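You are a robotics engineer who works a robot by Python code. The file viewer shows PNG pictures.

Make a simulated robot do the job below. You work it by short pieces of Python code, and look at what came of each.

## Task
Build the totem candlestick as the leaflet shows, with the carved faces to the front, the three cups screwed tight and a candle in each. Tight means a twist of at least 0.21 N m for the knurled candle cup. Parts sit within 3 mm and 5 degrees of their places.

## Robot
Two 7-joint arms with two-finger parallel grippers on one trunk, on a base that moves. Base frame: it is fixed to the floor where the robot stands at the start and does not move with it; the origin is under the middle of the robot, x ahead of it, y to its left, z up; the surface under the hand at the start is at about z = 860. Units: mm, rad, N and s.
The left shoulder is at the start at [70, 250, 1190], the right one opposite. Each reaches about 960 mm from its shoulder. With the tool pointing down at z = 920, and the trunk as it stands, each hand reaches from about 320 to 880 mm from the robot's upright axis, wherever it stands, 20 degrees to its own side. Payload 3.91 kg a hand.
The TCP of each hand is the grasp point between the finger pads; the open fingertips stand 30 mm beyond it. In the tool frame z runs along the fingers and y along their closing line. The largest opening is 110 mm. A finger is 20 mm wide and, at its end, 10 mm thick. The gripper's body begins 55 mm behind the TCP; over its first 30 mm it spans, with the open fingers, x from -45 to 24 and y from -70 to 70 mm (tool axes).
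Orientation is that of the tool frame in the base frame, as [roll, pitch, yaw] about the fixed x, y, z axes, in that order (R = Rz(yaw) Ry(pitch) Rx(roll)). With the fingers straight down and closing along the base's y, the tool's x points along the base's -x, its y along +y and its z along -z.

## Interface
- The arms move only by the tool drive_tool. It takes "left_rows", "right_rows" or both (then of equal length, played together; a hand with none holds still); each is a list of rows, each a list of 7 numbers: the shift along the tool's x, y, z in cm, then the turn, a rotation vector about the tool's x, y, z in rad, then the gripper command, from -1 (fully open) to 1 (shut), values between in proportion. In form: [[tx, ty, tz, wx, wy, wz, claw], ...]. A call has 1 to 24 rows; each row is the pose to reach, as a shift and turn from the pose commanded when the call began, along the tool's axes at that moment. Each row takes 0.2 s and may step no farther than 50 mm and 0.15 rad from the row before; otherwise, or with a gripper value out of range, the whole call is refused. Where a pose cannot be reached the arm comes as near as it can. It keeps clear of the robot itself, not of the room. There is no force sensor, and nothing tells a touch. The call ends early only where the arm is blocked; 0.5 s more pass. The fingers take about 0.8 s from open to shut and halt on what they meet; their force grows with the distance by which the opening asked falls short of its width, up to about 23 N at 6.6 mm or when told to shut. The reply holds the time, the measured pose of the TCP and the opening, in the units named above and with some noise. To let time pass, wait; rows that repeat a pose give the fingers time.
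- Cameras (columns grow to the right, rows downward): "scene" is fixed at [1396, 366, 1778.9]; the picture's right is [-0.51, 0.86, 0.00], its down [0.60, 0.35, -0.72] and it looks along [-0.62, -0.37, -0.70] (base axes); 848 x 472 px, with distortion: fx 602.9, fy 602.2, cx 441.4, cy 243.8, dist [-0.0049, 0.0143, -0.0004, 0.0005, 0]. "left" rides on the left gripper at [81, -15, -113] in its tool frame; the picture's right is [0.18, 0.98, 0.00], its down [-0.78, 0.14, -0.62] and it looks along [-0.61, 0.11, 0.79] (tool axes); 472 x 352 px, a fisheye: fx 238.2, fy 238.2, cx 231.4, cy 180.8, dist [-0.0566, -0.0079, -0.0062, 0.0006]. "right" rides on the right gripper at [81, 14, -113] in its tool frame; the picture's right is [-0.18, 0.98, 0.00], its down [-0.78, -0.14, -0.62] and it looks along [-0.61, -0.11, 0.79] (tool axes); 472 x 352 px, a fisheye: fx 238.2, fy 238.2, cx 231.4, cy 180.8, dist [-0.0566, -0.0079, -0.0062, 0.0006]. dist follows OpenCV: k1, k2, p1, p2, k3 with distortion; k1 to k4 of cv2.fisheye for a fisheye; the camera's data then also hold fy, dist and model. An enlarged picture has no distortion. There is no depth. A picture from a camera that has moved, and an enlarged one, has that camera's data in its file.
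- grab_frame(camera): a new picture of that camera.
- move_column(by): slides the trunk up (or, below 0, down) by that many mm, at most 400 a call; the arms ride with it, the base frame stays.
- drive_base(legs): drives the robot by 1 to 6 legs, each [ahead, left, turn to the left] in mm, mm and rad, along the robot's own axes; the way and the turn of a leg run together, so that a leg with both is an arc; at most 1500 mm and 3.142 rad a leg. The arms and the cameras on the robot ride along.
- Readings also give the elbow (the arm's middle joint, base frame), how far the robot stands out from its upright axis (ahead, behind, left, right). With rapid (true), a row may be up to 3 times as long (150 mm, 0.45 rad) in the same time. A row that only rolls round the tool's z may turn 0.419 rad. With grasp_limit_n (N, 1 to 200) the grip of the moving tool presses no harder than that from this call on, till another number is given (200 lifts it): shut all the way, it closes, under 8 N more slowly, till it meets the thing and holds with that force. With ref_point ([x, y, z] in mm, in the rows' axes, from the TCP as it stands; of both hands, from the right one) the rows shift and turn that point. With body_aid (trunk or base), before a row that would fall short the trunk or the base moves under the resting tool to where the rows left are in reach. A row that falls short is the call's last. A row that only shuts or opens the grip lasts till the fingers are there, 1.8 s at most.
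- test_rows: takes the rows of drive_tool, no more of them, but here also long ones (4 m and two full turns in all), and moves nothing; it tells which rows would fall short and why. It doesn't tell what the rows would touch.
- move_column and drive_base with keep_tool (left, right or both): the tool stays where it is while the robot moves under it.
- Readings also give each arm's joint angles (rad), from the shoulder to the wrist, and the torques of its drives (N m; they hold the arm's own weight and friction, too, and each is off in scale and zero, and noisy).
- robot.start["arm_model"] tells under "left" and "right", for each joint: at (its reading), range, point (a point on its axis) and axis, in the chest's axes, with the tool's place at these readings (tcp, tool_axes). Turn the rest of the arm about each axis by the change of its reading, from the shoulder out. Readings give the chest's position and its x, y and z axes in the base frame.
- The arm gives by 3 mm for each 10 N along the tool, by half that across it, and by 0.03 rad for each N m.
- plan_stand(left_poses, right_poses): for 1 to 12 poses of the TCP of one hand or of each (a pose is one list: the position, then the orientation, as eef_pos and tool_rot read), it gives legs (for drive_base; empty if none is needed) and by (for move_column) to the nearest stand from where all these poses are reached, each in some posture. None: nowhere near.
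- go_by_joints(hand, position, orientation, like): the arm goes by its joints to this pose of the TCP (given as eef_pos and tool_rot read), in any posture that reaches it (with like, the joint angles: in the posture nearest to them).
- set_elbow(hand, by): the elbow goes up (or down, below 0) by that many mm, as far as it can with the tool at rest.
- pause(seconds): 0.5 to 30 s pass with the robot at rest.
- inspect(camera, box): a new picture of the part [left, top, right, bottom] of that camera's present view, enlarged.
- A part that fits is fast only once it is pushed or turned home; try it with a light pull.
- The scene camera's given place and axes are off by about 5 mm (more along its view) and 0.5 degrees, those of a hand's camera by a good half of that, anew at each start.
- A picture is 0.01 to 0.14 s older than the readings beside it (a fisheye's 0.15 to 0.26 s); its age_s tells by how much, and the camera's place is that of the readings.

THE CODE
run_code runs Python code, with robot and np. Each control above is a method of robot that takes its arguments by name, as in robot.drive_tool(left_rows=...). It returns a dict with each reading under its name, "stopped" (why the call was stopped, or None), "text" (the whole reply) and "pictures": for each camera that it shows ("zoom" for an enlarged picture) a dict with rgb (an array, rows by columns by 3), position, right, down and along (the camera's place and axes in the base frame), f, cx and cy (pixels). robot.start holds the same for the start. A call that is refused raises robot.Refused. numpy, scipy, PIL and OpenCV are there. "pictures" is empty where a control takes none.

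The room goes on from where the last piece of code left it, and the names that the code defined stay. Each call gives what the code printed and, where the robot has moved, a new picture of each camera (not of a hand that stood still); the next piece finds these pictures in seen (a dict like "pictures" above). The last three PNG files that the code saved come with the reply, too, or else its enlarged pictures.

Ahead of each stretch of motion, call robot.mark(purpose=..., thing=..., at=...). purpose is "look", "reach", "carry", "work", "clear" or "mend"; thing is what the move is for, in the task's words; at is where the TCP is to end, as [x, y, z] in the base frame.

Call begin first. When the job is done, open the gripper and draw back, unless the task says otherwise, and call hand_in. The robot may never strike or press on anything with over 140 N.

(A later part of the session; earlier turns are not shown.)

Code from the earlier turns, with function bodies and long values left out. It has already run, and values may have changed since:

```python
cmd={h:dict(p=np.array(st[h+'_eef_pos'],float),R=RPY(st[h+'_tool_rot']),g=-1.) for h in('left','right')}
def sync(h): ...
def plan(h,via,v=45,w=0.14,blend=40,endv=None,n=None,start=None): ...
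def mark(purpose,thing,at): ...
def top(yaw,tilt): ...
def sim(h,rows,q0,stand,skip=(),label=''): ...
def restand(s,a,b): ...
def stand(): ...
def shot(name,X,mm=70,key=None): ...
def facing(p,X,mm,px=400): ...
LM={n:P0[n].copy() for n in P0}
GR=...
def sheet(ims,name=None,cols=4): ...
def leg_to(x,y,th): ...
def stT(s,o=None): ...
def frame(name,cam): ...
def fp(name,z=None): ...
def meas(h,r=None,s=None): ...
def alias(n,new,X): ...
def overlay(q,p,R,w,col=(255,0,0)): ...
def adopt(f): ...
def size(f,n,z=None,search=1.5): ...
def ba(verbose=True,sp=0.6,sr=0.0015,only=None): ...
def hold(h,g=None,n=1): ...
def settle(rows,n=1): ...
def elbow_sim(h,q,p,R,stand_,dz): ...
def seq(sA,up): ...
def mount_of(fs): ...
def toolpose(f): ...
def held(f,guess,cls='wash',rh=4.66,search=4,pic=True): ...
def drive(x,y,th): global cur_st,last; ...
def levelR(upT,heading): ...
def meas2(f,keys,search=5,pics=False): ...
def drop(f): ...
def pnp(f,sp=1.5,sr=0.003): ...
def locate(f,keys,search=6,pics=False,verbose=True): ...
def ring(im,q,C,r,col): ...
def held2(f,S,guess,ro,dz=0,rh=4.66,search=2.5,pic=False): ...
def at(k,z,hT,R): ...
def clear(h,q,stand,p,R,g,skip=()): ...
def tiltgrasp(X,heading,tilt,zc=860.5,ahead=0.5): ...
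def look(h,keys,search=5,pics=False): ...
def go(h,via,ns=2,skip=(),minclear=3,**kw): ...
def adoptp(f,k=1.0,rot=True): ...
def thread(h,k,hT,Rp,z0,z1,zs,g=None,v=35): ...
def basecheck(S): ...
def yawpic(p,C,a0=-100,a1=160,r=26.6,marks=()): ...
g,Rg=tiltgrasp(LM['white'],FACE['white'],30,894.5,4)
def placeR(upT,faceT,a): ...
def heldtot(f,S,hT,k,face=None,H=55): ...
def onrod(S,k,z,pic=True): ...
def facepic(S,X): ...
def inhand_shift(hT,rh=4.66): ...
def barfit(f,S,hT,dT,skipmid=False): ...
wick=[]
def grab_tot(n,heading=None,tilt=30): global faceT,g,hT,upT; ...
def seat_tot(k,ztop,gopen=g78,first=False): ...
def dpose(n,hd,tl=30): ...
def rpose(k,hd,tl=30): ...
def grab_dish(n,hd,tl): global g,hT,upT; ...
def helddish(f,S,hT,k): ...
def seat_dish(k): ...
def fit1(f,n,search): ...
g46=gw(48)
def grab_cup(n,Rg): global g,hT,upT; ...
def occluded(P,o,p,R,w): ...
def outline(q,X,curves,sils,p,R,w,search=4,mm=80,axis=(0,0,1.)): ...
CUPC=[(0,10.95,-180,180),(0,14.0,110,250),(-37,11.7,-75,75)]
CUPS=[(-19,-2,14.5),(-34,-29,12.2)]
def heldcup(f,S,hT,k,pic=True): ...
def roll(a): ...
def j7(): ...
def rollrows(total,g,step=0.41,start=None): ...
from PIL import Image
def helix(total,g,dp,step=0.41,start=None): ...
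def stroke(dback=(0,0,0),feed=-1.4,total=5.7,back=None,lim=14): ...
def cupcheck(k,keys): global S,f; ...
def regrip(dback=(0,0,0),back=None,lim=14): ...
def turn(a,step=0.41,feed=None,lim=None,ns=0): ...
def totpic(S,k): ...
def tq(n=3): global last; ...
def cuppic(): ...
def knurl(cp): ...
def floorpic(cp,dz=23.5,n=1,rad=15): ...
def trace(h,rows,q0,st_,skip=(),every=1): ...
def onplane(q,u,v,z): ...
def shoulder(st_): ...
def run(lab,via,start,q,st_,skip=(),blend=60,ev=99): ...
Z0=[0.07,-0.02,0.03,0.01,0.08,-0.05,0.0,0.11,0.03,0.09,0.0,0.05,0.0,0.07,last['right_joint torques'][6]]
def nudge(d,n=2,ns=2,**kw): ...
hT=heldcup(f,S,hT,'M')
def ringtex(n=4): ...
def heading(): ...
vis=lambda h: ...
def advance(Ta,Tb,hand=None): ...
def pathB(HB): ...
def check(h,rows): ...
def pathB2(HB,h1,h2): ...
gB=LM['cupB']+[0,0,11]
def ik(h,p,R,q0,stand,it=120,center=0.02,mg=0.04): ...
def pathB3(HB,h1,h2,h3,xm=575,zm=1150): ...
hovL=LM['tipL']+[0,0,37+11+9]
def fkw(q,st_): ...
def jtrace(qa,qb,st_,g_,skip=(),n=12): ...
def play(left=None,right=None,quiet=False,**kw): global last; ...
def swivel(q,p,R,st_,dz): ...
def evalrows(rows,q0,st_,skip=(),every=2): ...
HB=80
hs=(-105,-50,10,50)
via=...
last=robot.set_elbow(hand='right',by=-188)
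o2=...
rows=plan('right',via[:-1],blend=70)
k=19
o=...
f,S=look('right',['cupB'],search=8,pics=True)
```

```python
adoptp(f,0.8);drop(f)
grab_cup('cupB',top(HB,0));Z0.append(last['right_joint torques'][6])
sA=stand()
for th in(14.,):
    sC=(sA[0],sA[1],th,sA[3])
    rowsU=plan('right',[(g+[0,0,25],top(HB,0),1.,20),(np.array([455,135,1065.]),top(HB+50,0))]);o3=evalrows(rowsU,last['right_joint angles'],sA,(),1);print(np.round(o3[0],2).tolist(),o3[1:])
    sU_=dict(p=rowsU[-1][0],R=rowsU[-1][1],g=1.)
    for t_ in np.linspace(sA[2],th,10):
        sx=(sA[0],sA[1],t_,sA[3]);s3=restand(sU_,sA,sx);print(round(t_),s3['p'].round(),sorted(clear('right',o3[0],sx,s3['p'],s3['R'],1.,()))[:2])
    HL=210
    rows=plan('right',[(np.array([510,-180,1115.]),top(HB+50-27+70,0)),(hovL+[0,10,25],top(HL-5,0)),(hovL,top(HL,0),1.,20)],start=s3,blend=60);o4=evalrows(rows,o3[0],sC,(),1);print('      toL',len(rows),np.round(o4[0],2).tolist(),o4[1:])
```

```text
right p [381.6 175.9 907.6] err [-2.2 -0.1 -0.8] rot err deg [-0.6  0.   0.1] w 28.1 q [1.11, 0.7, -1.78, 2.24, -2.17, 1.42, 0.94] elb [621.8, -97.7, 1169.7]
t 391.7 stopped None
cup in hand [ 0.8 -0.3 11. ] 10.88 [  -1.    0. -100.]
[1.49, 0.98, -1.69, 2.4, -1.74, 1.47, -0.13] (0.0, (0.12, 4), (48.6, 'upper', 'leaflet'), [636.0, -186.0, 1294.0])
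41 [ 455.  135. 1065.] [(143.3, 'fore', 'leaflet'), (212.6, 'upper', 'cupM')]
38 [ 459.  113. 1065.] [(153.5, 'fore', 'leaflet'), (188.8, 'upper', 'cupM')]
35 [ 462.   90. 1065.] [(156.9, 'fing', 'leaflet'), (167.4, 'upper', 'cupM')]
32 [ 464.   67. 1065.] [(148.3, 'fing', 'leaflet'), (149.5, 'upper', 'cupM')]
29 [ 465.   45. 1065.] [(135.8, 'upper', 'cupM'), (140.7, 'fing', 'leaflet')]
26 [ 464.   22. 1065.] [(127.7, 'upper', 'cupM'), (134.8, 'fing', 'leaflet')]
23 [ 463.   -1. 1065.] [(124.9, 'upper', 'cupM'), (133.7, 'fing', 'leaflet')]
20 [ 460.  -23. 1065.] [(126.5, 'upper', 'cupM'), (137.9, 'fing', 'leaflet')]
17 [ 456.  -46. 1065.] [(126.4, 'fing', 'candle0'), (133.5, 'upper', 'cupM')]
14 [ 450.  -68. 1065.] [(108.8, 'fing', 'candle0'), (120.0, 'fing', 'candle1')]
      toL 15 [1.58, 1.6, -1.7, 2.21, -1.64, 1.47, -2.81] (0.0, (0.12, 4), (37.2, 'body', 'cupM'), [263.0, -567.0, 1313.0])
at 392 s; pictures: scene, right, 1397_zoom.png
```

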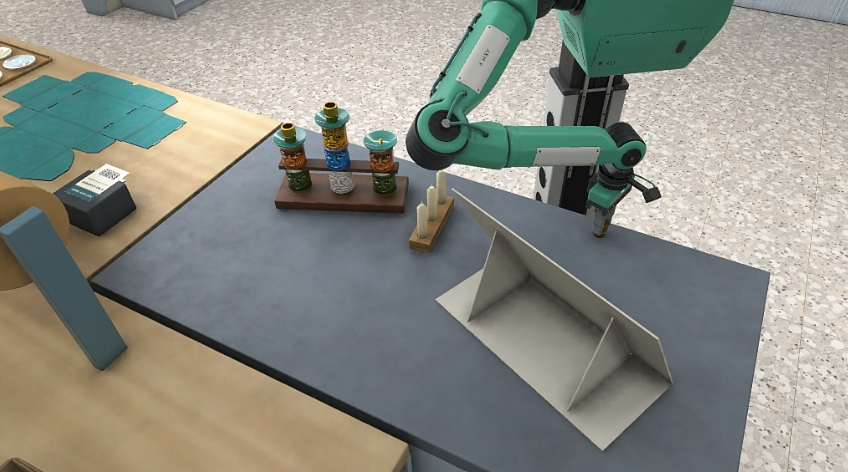

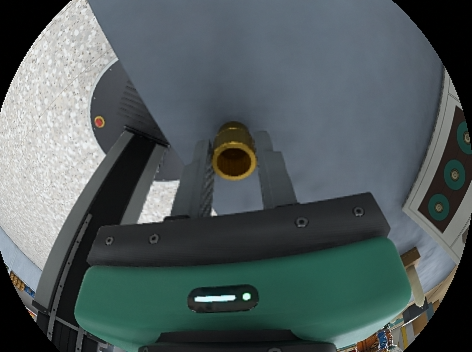

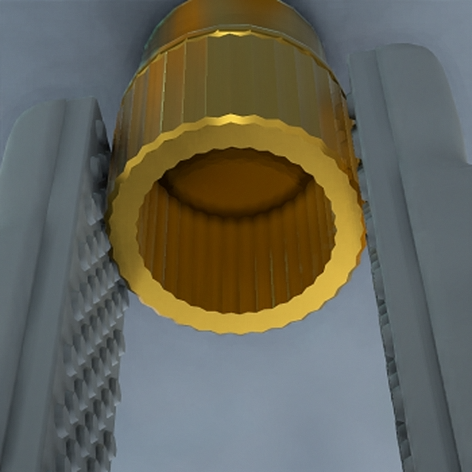

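```python
HL=210;RL=top(HL,0)
mark('carry','candle cup (left rod)',at('L',LM['tipL'][2]+37-5.5,hT,RL))
r=play(right=rowsU)
assert last['right_elbow'][2]>1240
drive(sA[0],sA[1],14.)
hov=at('L',LM['tipL'][2]+37+10,hT,RL)
via=[(np.array([510,-180,1115.]),top(HB+50-27+70,0)),(hov+[0,10,25],top(HL-5,0)),(hov,RL,1.,20)]
rows=plan('right',via,blend=60);o4=evalrows(rows,last['right_joint angles'],stand(),(),1);print(len(rows),np.round(o4[0],2).tolist(),o4[1:]);assert o4[1]<1 and o4[2][0]>0.08
r=go('right',via,blend=60);Z0.append(r['right_joint torques'][6])
LM['cupR']=LM['tipR']+[0,0,26.75];LM['cupM']=LM['tipM']+[-0.2,-0.1,26.4]
KL=['rimR','rimM','rimL']
f,S=look('right',KL,search=7,pics=True)
hT=heldcup(f,S,hT,'L');print(GR)
```

```text
right p [ 452.9  135.4 1064.2] err [-2.1  0.4 -0.8] rot err deg [-0.1  0.1  0.2] w 27.9 q [1.51, 0.97, -1.69, 2.41, -1.72, 1.48, -0.11] elb [640.1, -183.9, 1293.3]
t 394.1 stopped None
[33.0, 40.3, 0.255] None 395.7
15 [1.6, 1.62, -1.7, 2.23, -1.63, 1.49, -2.8] (0.0, (0.11, 4), (38.1, 'body', 'cupM'), [266.0, -570.0, 1308.0])
 rows 15 err 0.0 margin (0.11, 4) q [1.6, 1.62, -1.7, 2.23, -1.63, 1.49, -2.8] elb [ 266. -570. 1308.] [(29.6, 'fing', 'rodL'), (29.8, 'fing', 'dishL'), (33.0, 'fing', 'dishM')]
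right p [ 518.  -298.6 1086.6] err [-1.3  2.5 -0.2] rot err deg [0.1 0.  0.1] w 27.9 q [1.51, 1.62, -1.62, 2.24, -1.63, 1.49, -2.79] elb [260.9, -568.8, 1310.6]
t 399.5 stopped None
r78 used ['rimR', 'rimM', 'rimL'] missed [] cost 4.9 d [-1.2  0.5 -1.1] [-0.3, 0.13, -0.17]
r78 pose-cmd [-0.3  3.   1.1] [0.15, -0.16, 0.17]
cup top [ 0.5  3.4 46.9] miss 0.00 r 10.88 (1.00 3.20) tool [-0.  -0.3 12.1] bottom [0.3 3.3 9.9]
{'tot': ['blue', 'brownA', 'brownB', 'white', 'yellow', 'greenA', 'greenB'], 'w': ['w1', 'w2', 'w3', 'w3b'], 'd': ['d1', 'd2', 'd3'], 'cup': ['cupA', 'cupB', 'cupC'], 'bar': ['bar0', 'bar1', 'bar2'], 'tip': ['tipR', 'tipL']}
at 400 s; pictures: scene, right, left, p097.png, p098.png
```

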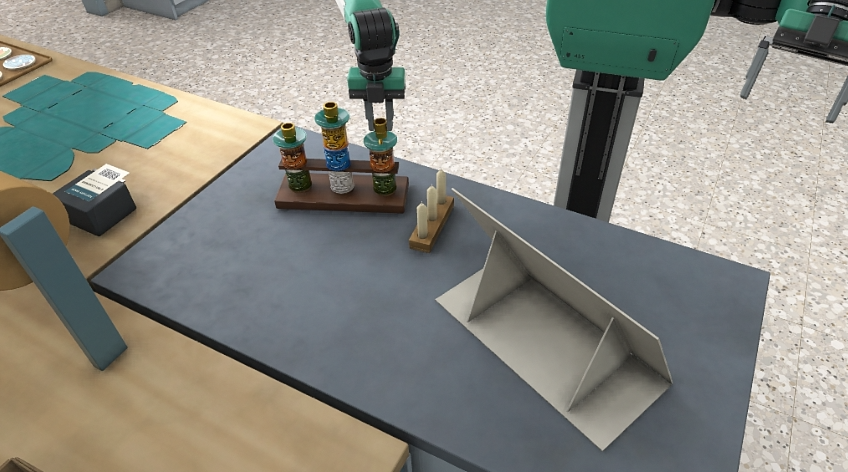

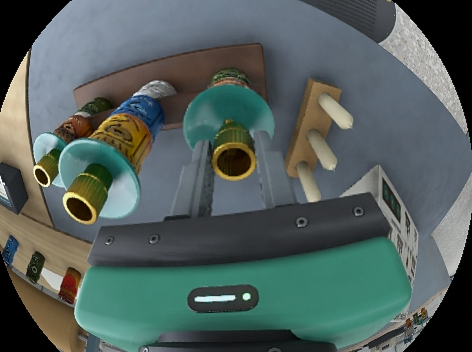

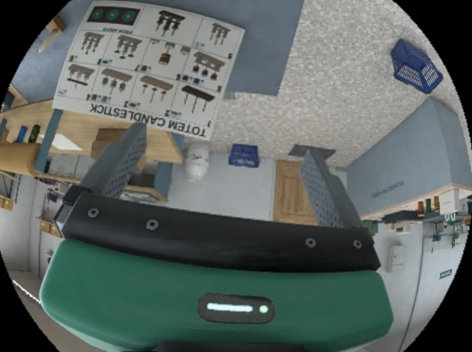

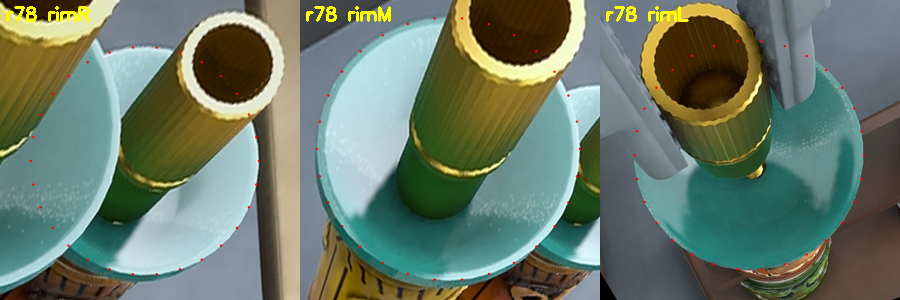

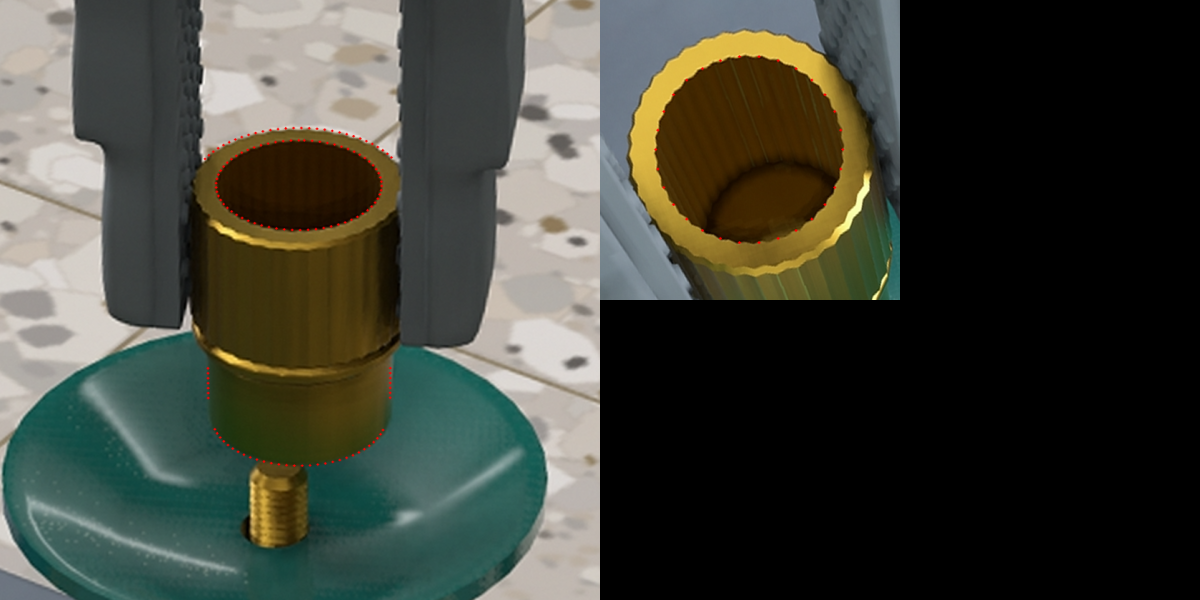

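```python
drop(f);LM['tipL']=LM['tipL']+[0,-0.22,0]
r=nudge([-0.3,-3.1,-8.5]);Z0.append(r['right_joint torques'][6])
f,S=look('right',KL,search=7)
hT=heldcup(f,S,hT,'L');drop(f)
```

```text
r79 used ['rimR', 'rimM', 'rimL'] missed [] cost 4.5 d [-0.3  0.3  0.2] [-0.26, 0.28, -0.15]
r79 pose-cmd [0.  3.8 1.6] [0.14, -0.09, 0.16]
cup top [ 0.5  1.4 38.9] miss 0.04 r 10.96 (1.00 3.08) tool [-0.  -0.3 12.2] bottom [0.3 1.3 1.9]
at 400 s; pictures: scene, right, p099.png
```

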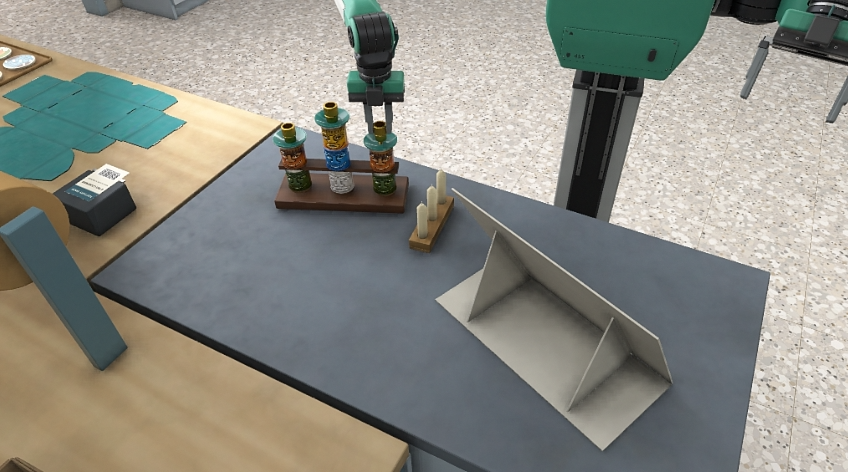

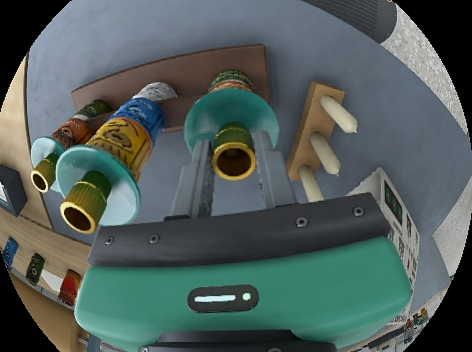

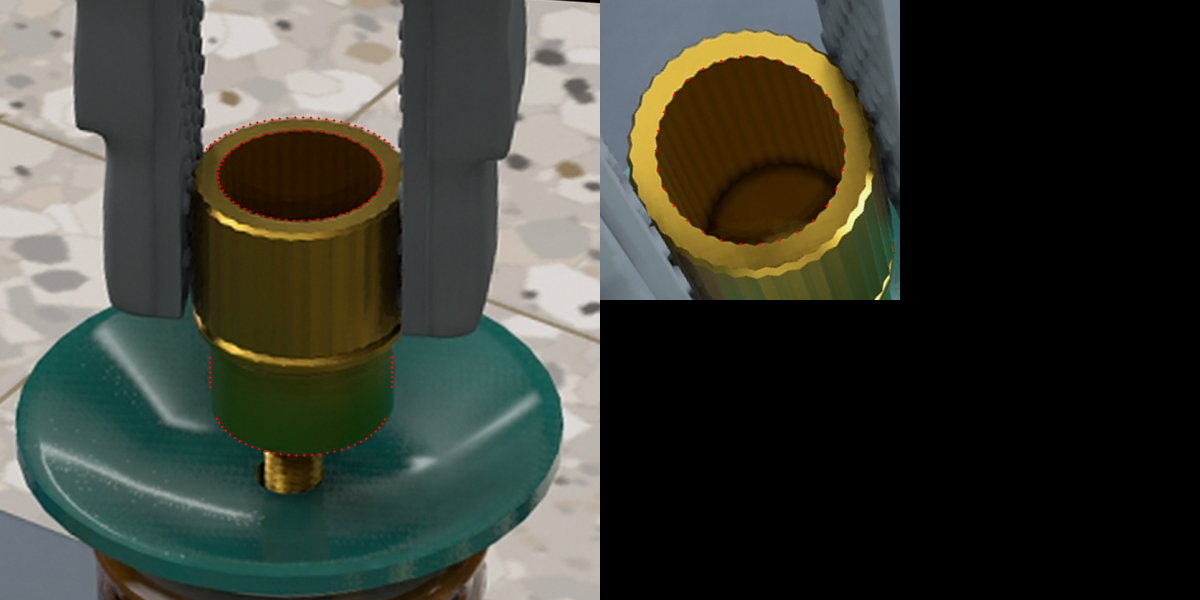

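```python
c=cmd['right'];d=np.array([-0.3,-1.2,0])
rows=[(c['p']+d+[0,0,z],c['R'],1.) for z in(-0.6,-2.5,-5.2,-7.6)]
r=play(right=settle(rows,2),quiet=True);Z0.append(r['right_joint torques'][6])
f,S=look('right',KL,search=7)
h2=heldcup(f,S,hT,'L');drop(f)
```

```text
r80 used ['rimR', 'rimM'] missed ['rimL'] cost 1.7 d [-0.4  0.9  1.3] [-0.12, 0.08, -0.18]
r80 pose-cmd [1.3 3.2 1.3] [-0.05, -0.06, 0.18]
cup top [ 0.4 -0.4 31.9] miss 0.49 r 10.97 (1.00 3.03) tool [ 0.8  0.3 11.3] bottom [ 0.1 -0.6 -5.1]
at 402 s; pictures: scene, right, p100.png
```

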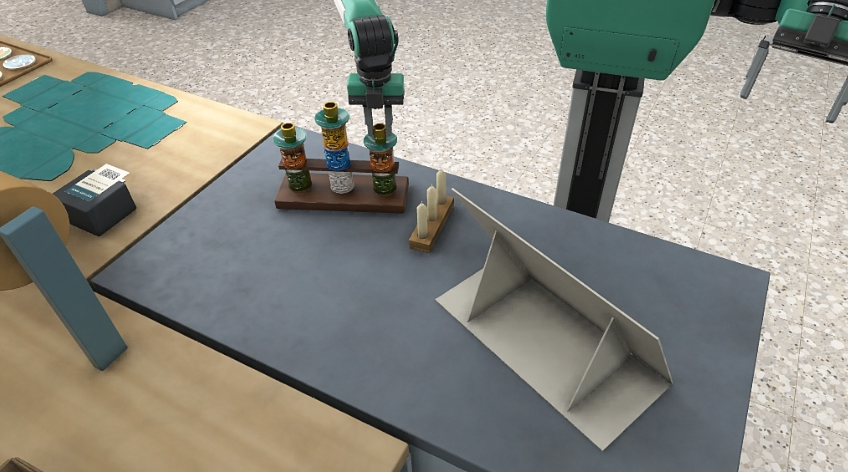

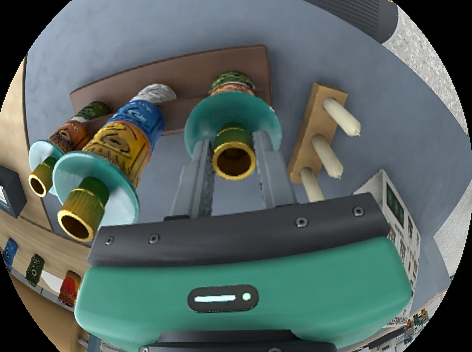

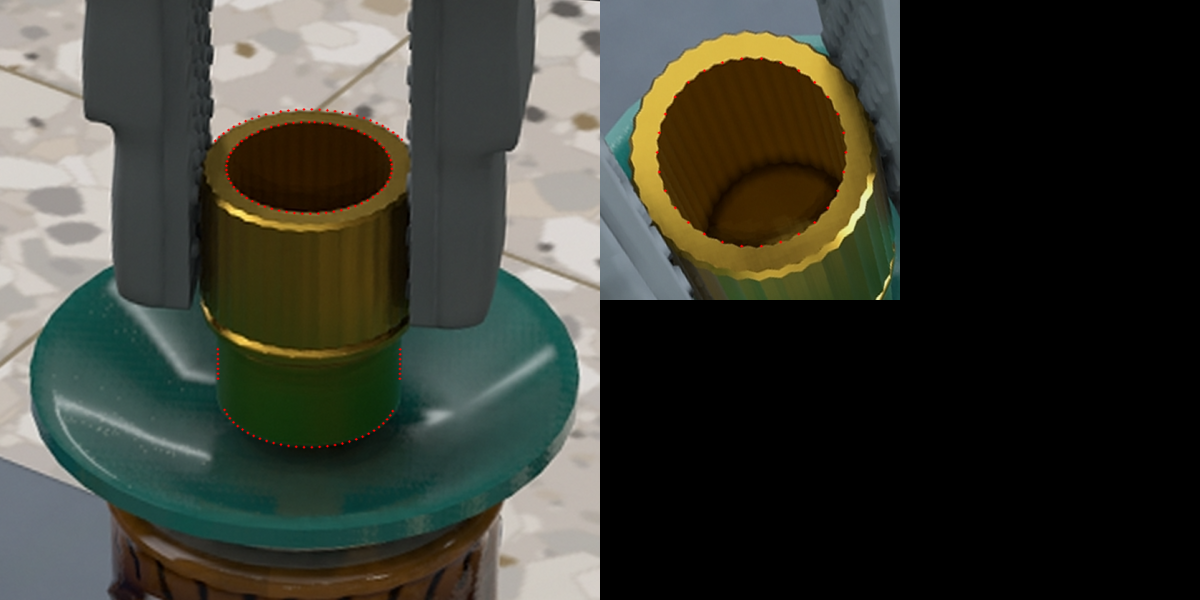

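```python
rows=helix(5.66,1.,[0,0,-7]);o=evalrows(rows,last['right_joint angles'],stand(),(),1);print(np.round(o[0],2).tolist(),o[1:]);assert o[3][0]>8
mark('work','candle cup (left rod)',cmd['right']['p']-[0,0,5])
ref0={k:totpic(S,k) for k in 'RML'}
t=turn(5.66,feed=-2.0,ns=2);Z0.append(t)
cupcheck('L',KL);print(last['right_joint angles'],last['right_elbow'])
```

```text
[1.49, 1.62, -1.67, 2.22, -1.67, 1.42, 2.86] (0.0, (0.15, 7), (18.5, 'body', 'cupM'), [265.0, -570.0, 1310.0])
j7 2.862 torque 0.05 lag 0.002 w 27.8 None
r81 used ['rimR', 'rimM'] missed ['rimL'] cost 9.5 d [-0.8 -0.8  2.8] [-0.08, 0.01, -0.58]
r81 pose-cmd [1.4 4.1 1.6] [-0.17, -0.44, 0.31]
cup top [ 0.7 -0.1 30.9] miss 0.62 r 10.89 (1.00 2.77) tool [ 1.   0.4 10.6] bottom [ 0.8 -0.6 -6.1]
hand [ 1.4  0.7 41.5] [   0.8   -0.3 -100. ]
[1.227, 1.625, -1.375, 2.229, -1.651, 1.443, 2.862] [261.8, -570.6, 1309.2]
at 405 s; pictures: scene, right, p101.png
```

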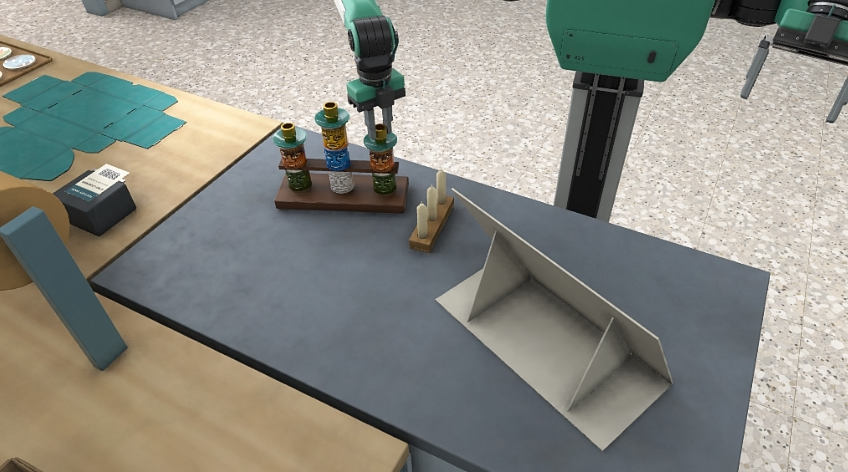

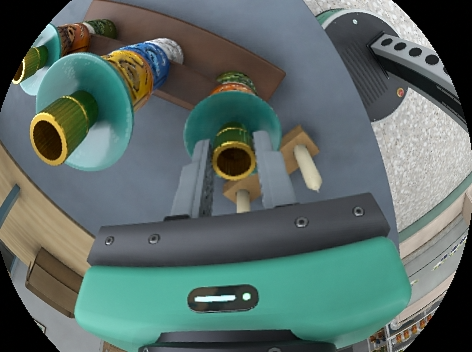

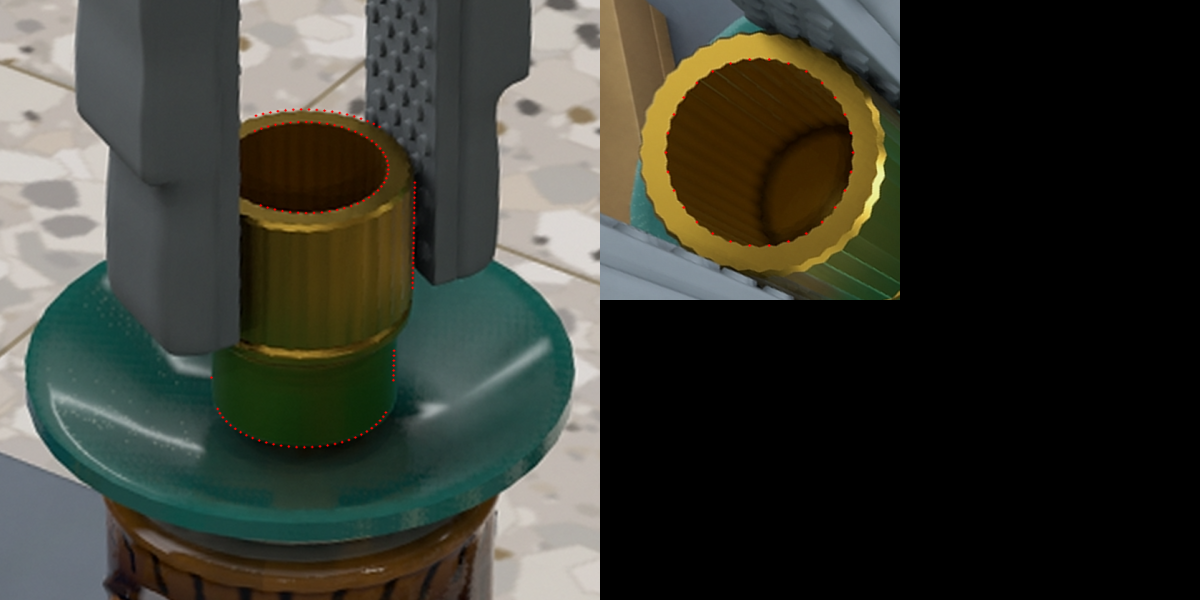

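```python
def cupz(k,z0,pic=False):
    frame('Sx','scene');p,R=meas('right');T_=LM['tip'+k];X=T_+[0,0,z0+37];q2=fp('Sx',shot('Sx',X-[0,0,20],90))
    C2,s,im2=outline(q2,X,CUPC,CUPS,p,R,last['right_gripper_width'],search=2.5)
    o=q2['position'];d=C2-o;t=((T_-o)[:2]@d[:2])/(d[:2]@d[:2]);Y=o+t*d
    print('cup bottom %.2f side %.2f score %.2f'%(Y[2]-37-T_[2],np.linalg.norm((Y-T_)[:2]),s))
    if pic: sheet([im2])
    return Y[2]-37-T_[2]
zc=cupz('L',-6.1)
for db in((-0.3,-0.2,0.7),(0,0,0.1)):
    r=regrip(db,lim=200);Z0.append(r['right_joint torques'][6])
    t=turn(min(5.7,2.87-j7()),feed=-1.15,ns=1);Z0.append(t);zc=cupz('L',zc-1.1)
cupcheck('L',KL)
```

```text
cup bottom -6.45 side 0.00 score 2.88
j7 2.871 torque 0.04 lag -0.003 w 28.0 None
cup bottom -7.40 side 0.12 score 2.87
j7 2.873 torque 0.02 lag 0.003 w 28.0 None
cup bottom -8.55 side 0.08 score 2.72
r82 used ['rimM'] missed ['rimR', 'rimL'] cost 3.9 d [-0.1  3.9  1.2] [-0.1, 0.02, -0.08]
r82 pose-cmd [1.9 6.4 2.9] [0.01, -0.03, -0.08]
cup top [ 2.   1.9 30.4] miss 0.44 r 11.01 (1.00 2.70) tool [ 0.6 -0.7 10.9] bottom [ 1.9  1.6 -6.6]
hand [ 1.6  2.8 41.3] [   0.1    0.  -100. ]
at 420 s; pictures: scene, right, p102.png
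```

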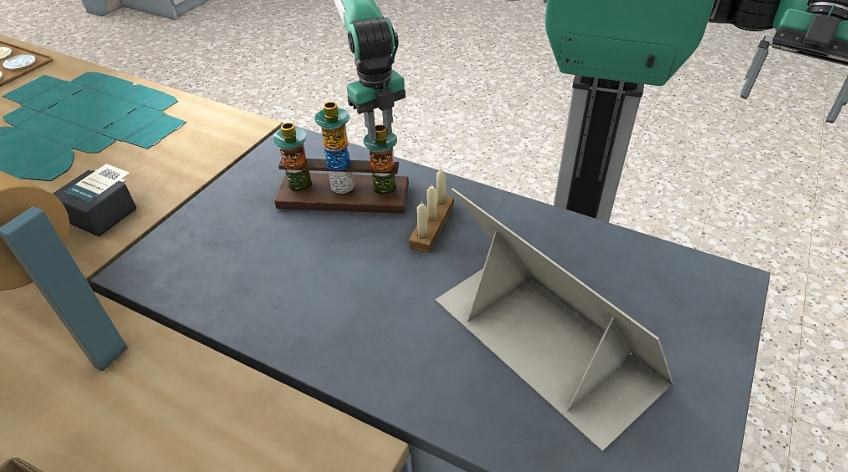

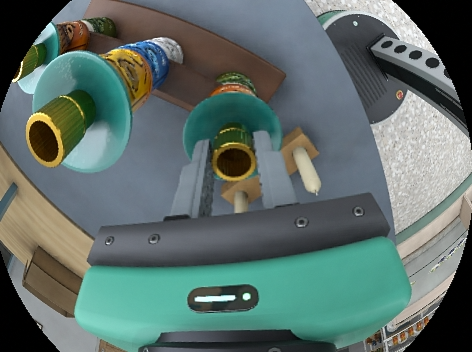

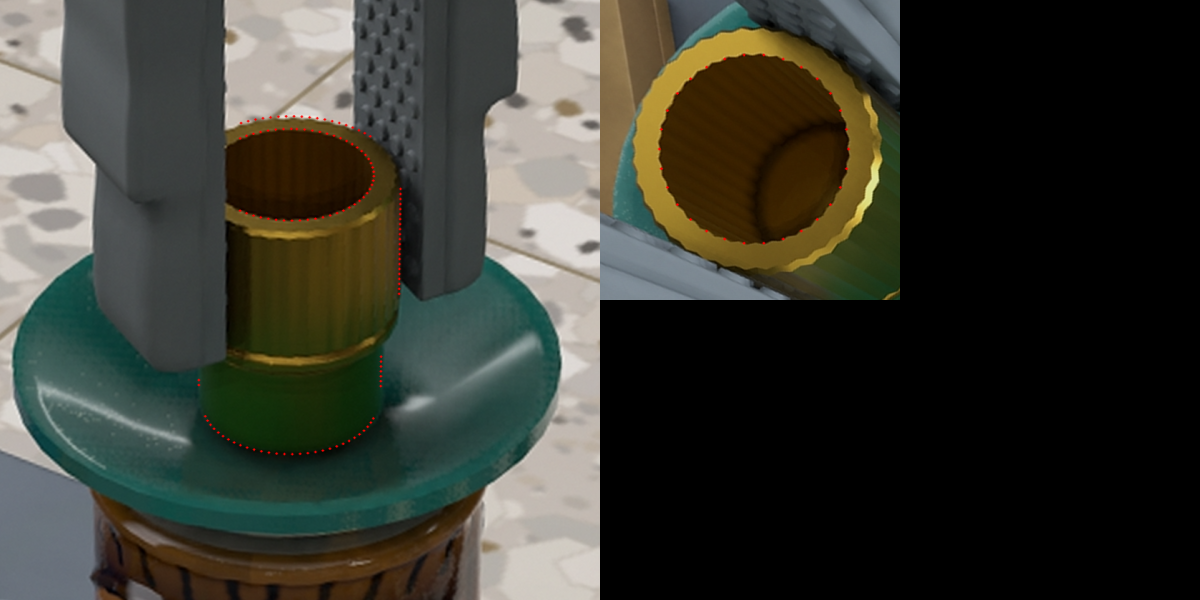

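```python
r=regrip((0,0,0.1),lim=200);Z0.append(r['right_joint torques'][6])
t=turn(min(5.7,2.87-j7()),feed=-1.15,ns=1);zc=cupz('L',zc-1.1)
r=regrip((0,0,0.1),lim=200);Z0.append(r['right_joint torques'][6]);ph=knurl(cuppic());print(r['right_gripper_width'],ph)
for a in(2.0,1.0,0.8,0.8):
    t=turn(a,feed=-0.15*a if a>1.5 else 0,ns=2);k_=knurl(cuppic());d=(k_[2]-ph[2]+7)%10-7;print('    ',round(d,2),k_[3]);ph=k_
    if abs(d)>0.6: break
zc=cupz('L',zc-0.6)
Image.fromarray(np.vstack([ref0['M'],totpic('Sx','M')])).save('a.png')
```

```text
j7 2.871 torque 0.02 lag 0.002 w 28.4 None
cup bottom -9.75 side 0.04 score 2.66
28.7 (36, 0.103, -3.15, array([-0.3, -0.5, 12. ]))
j7 -0.820 torque 0.09 lag 0.000 w 28.7 None
     -0.04 [-0.3 -0.5 12. ]
j7 0.175 torque 0.17 lag -0.003 w 28.7 None
     -0.09 [-0.3 -0.5 12. ]
j7 0.977 torque 0.05 lag -0.001 w 28.0 None
     -2.73 [ 1.7 -0.4 12. ]
cup bottom -10.35 side 0.12 score 2.37
at 435 s; pictures: scene, right, a.png
```

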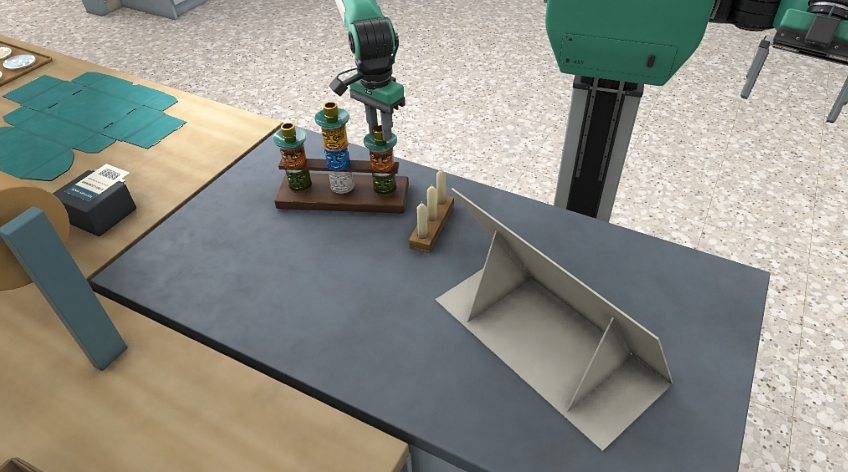

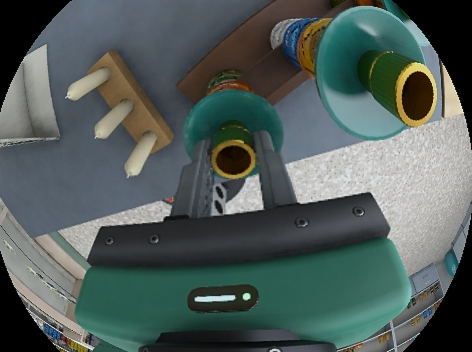

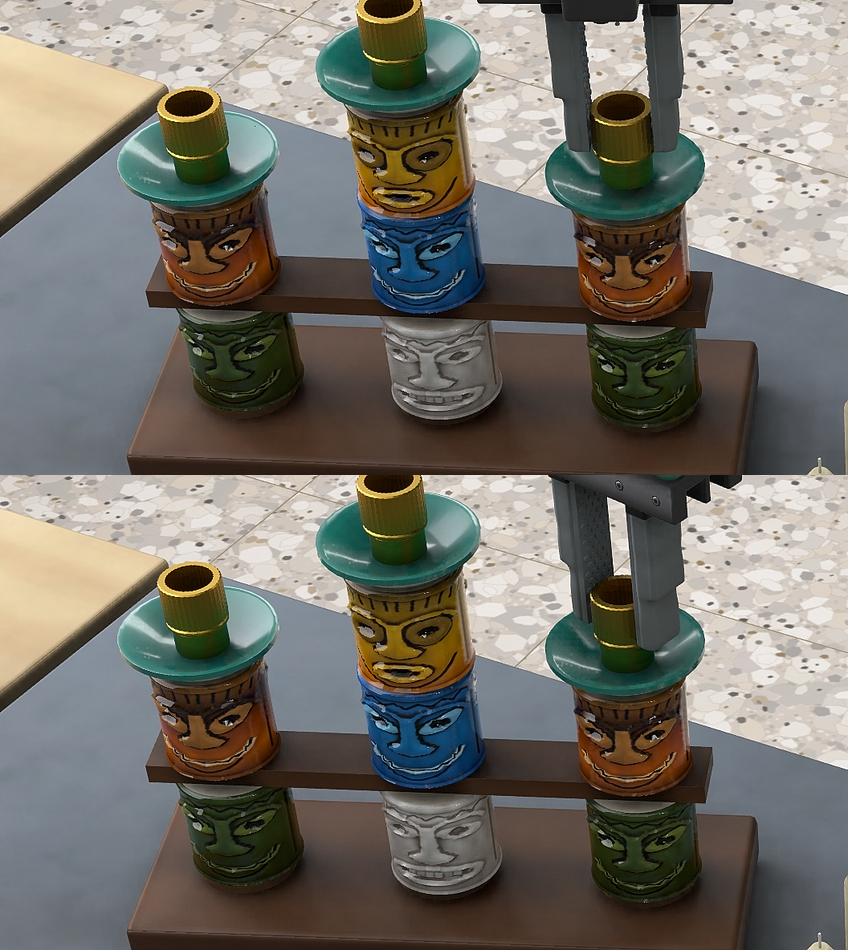

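```python
def turn(a,step=0.41,feed=None,lim=None,ns=0,dxy=(0,0)):
    feed=-a*1.25/2/np.pi if feed is None else feed
    kw={} if lim is None else dict(grasp_limit_n=lim)
    r=play(right=settle(helix(a,1.,[*dxy,feed],step),ns),quiet=True,**kw)
    print('j7 %.3f torque %.2f w %.1f'%(j7(),r['right_joint torques'][6],r['right_gripper_width']),r['stopped']);return r['right_joint torques'][6]
for a,dxy in((0.63,(0.9,-0.4)),(0.63,(0,0)),(0.63,(0,0))):
    t=turn(a,feed=0,ns=2,dxy=dxy);k_=knurl(cuppic());d=(k_[2]-ph[2]+7)%10-7;print('    ',round(d,2),k_[2:]);ph=k_
zc=cupz('L',zc)
```

```text
j7 1.597 torque 0.24 w 27.7 None
     -4.66 (-0.67, array([ 0.8, -0.4, 12. ]))
j7 2.232 torque 0.15 w 28.0 None
     -5.21 (4.12, array([-0.3, -0.4, 12. ]))
j7 2.868 torque 0.23 w 28.2 None
     0.22 (4.34, array([-1. , -0.5, 12. ]))
cup bottom -10.45 side 0.08 score 2.79
at 438 s; pictures: scene, right, 1484_zoom.png, 1487_zoom.png, 1489_zoom.png
```

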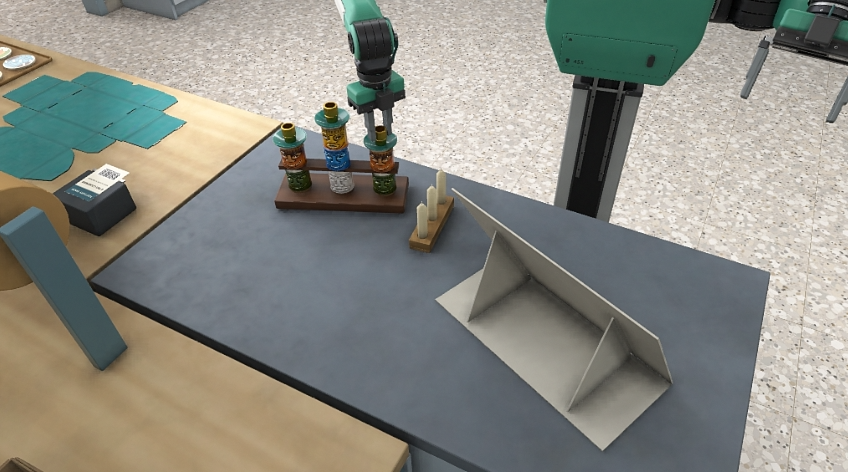

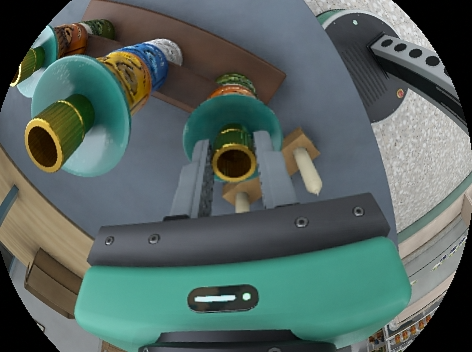

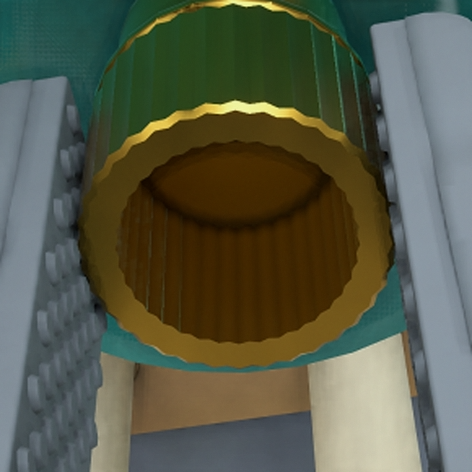

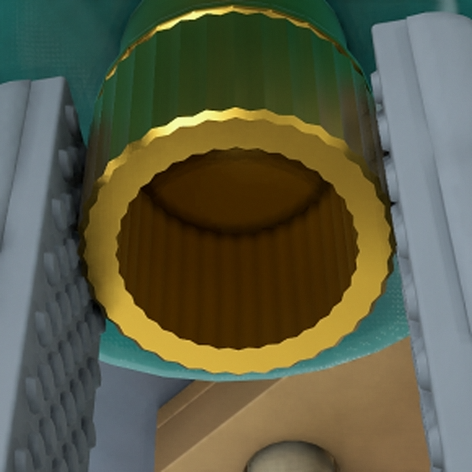

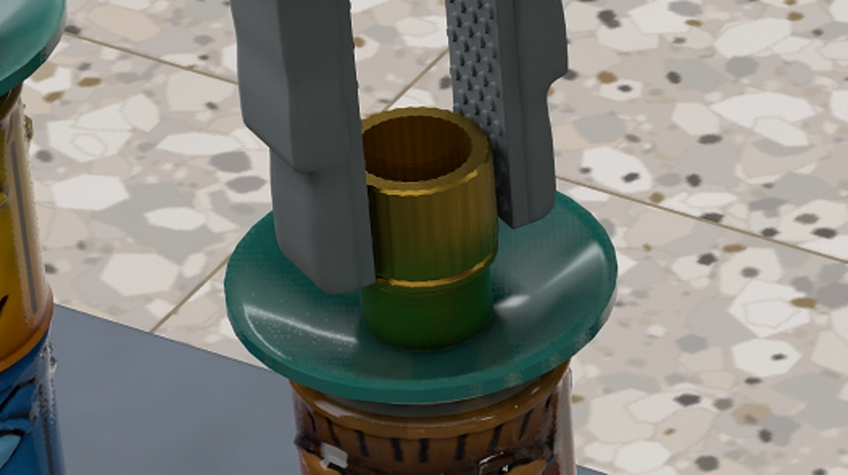

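```python
r=regrip((0,0,0.2),back=5.3,lim=200);Z0.append(r['right_joint torques'][6])
t=turn(3.28,feed=0,ns=3);k1=knurl(cuppic());h1=heading();print(k1)
t=turn(1.57,feed=0,ns=3);k2=knurl(cuppic());h2=heading();hand=(h1-h2)%360;print(k2,'hand %.1f cup mod 10 %.1f'%(hand,(k2[2]-k1[2]+hand+3)%10-3))
zc=cupz('L',zc);print(np.mean(Z0),len(Z0))
Image.fromarray(np.vstack([ref0['M'],totpic('Sx','M')])).save('a.png')
```

```text
j7 0.845 torque 0.12 w 27.4 None
(36, 0.104, 2.84, array([ 0. , -0.4, 12. ]))
j7 2.417 torque 0.04 w 27.4 None
(36, 0.098, 2.74, array([-0.9, -0.3, 12. ])) hand 90.0 cup mod 10 -0.1
cup bottom -10.50 side 0.13 score 2.29
0.03973684210526316 38
at 446 s; pictures: scene, right, a.png
```

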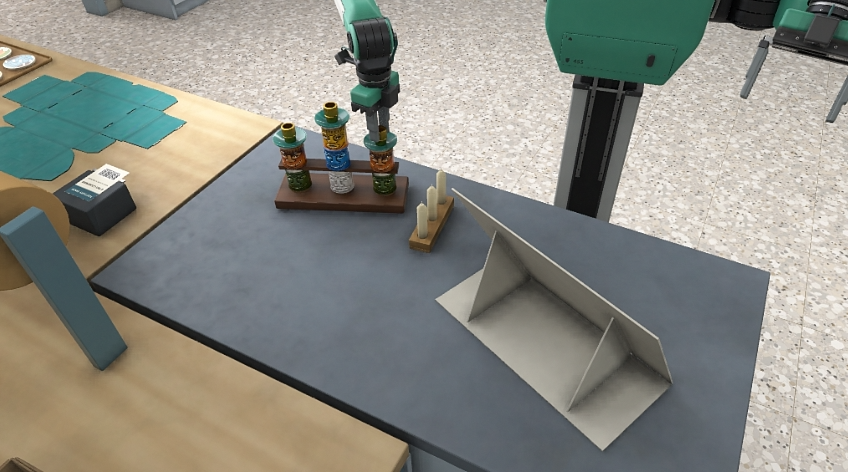

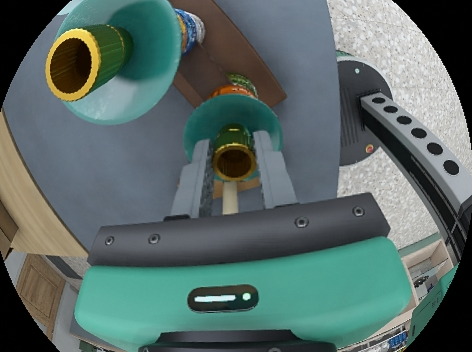

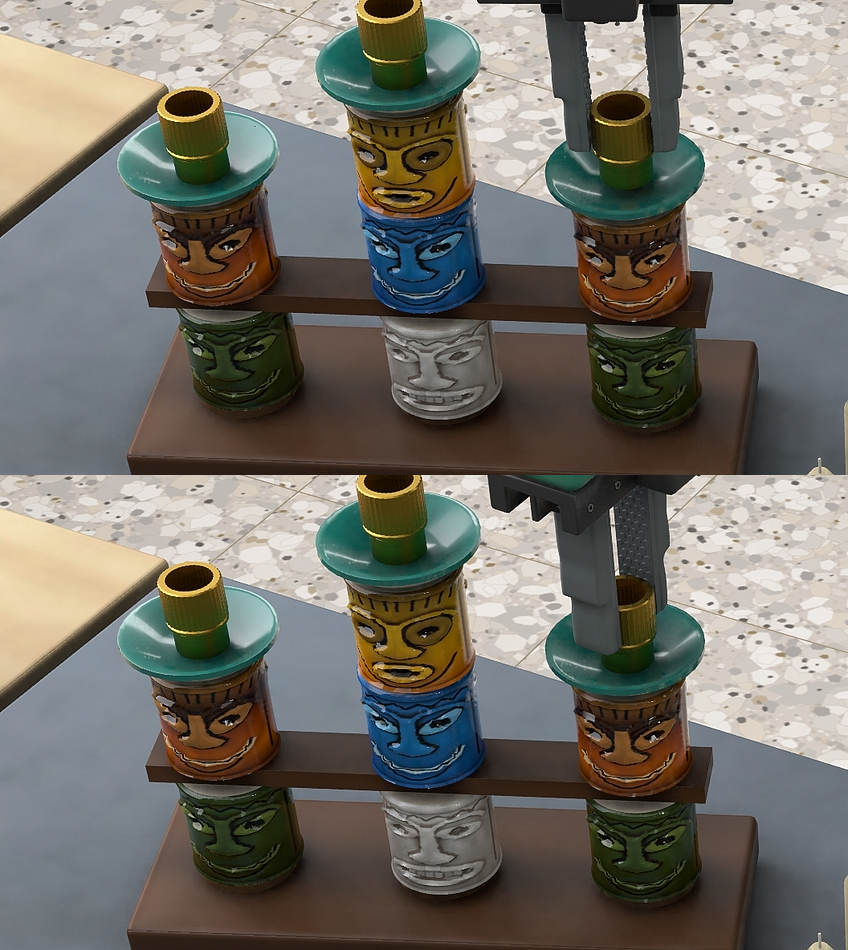

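```python
h0=heading()
for a in(0.075,0.03):
    t=turn(a,feed=0,ns=1);m=tq(3);k_=knurl(cuppic());print('   ',round((h0-heading())%360,1),m,k_[2],k_[3],last['right_gripper_width'])
```

```text
j7 2.485 torque 0.28 w 27.8 None
    4.0 (0.26, [0.28, 0.26, 0.24]) -1.27 [-0.7 -0.3 12. ] 27.9
j7 2.512 torque 0.33 w 27.4 None
    5.4 (0.283, [0.26, 0.28, 0.31]) -2.77 [-0.3 -0.3 12. ] 27.8
at 450 s; pictures: scene, right, 1507_zoom.png, 1513_zoom.png
```

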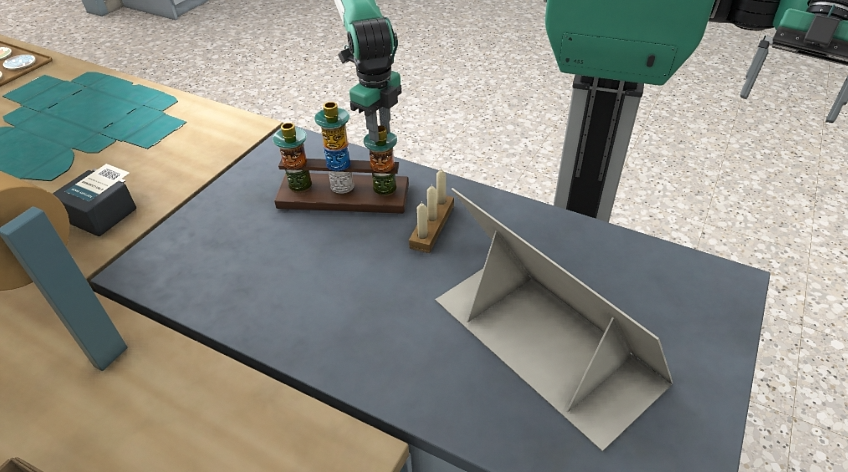

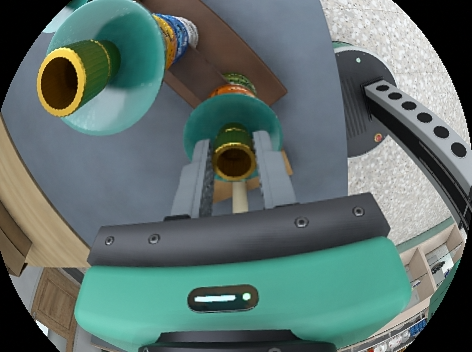

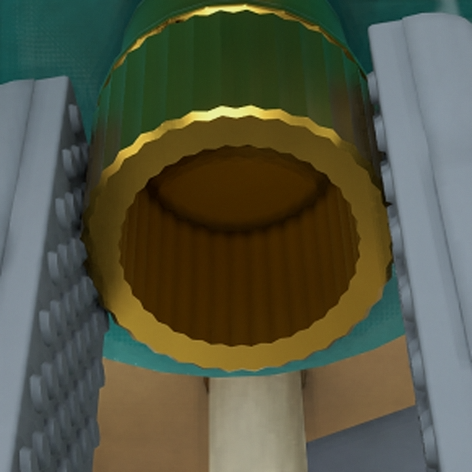

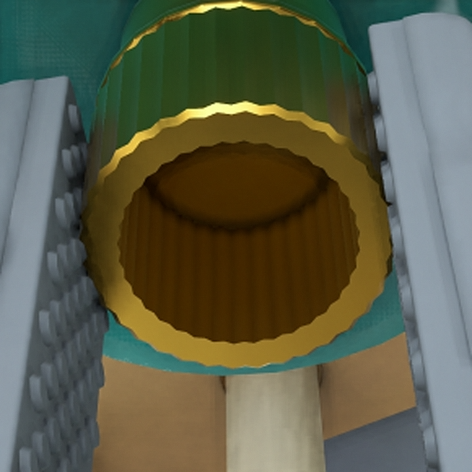

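```python
frame('Sx','scene');print(wick)
q=fp('Sx',shot('Sx',np.array([545.6,-156.8,925]),190));im=q['rgb'].copy()
for w_ in wick:
    for z,r_ in((963,10.4),(880,10.4)): ring(im,q,np.array([w_[0],w_[1],z]),r_,(255,0,0))
Image.fromarray(im).save('a.png')
ims=[]
for w_ in wick:
    X=np.array([w_[0],w_[1],925.]);q=fp('Sx',shot('Sx',X,130));c=facing(q,X,120,720);ims.append(c['rgb'][:,200:520])
Image.fromarray(np.hstack(ims)).save('b.png')
print(CUPC,CUPS)
```

```text
[array([ 486.8, -168.4,  973.2]), array([ 545.6, -156.8,  973.2]), array([ 604.4, -145.2,  973.2])]
[(0, 10.95, -180, 180), (0, 14.0, 110, 250), (-37, 11.7, -75, 75)] [(-19, -2, 14.5), (-34, -29, 12.2)]
at 450 s; pictures: a.png, b.png
```

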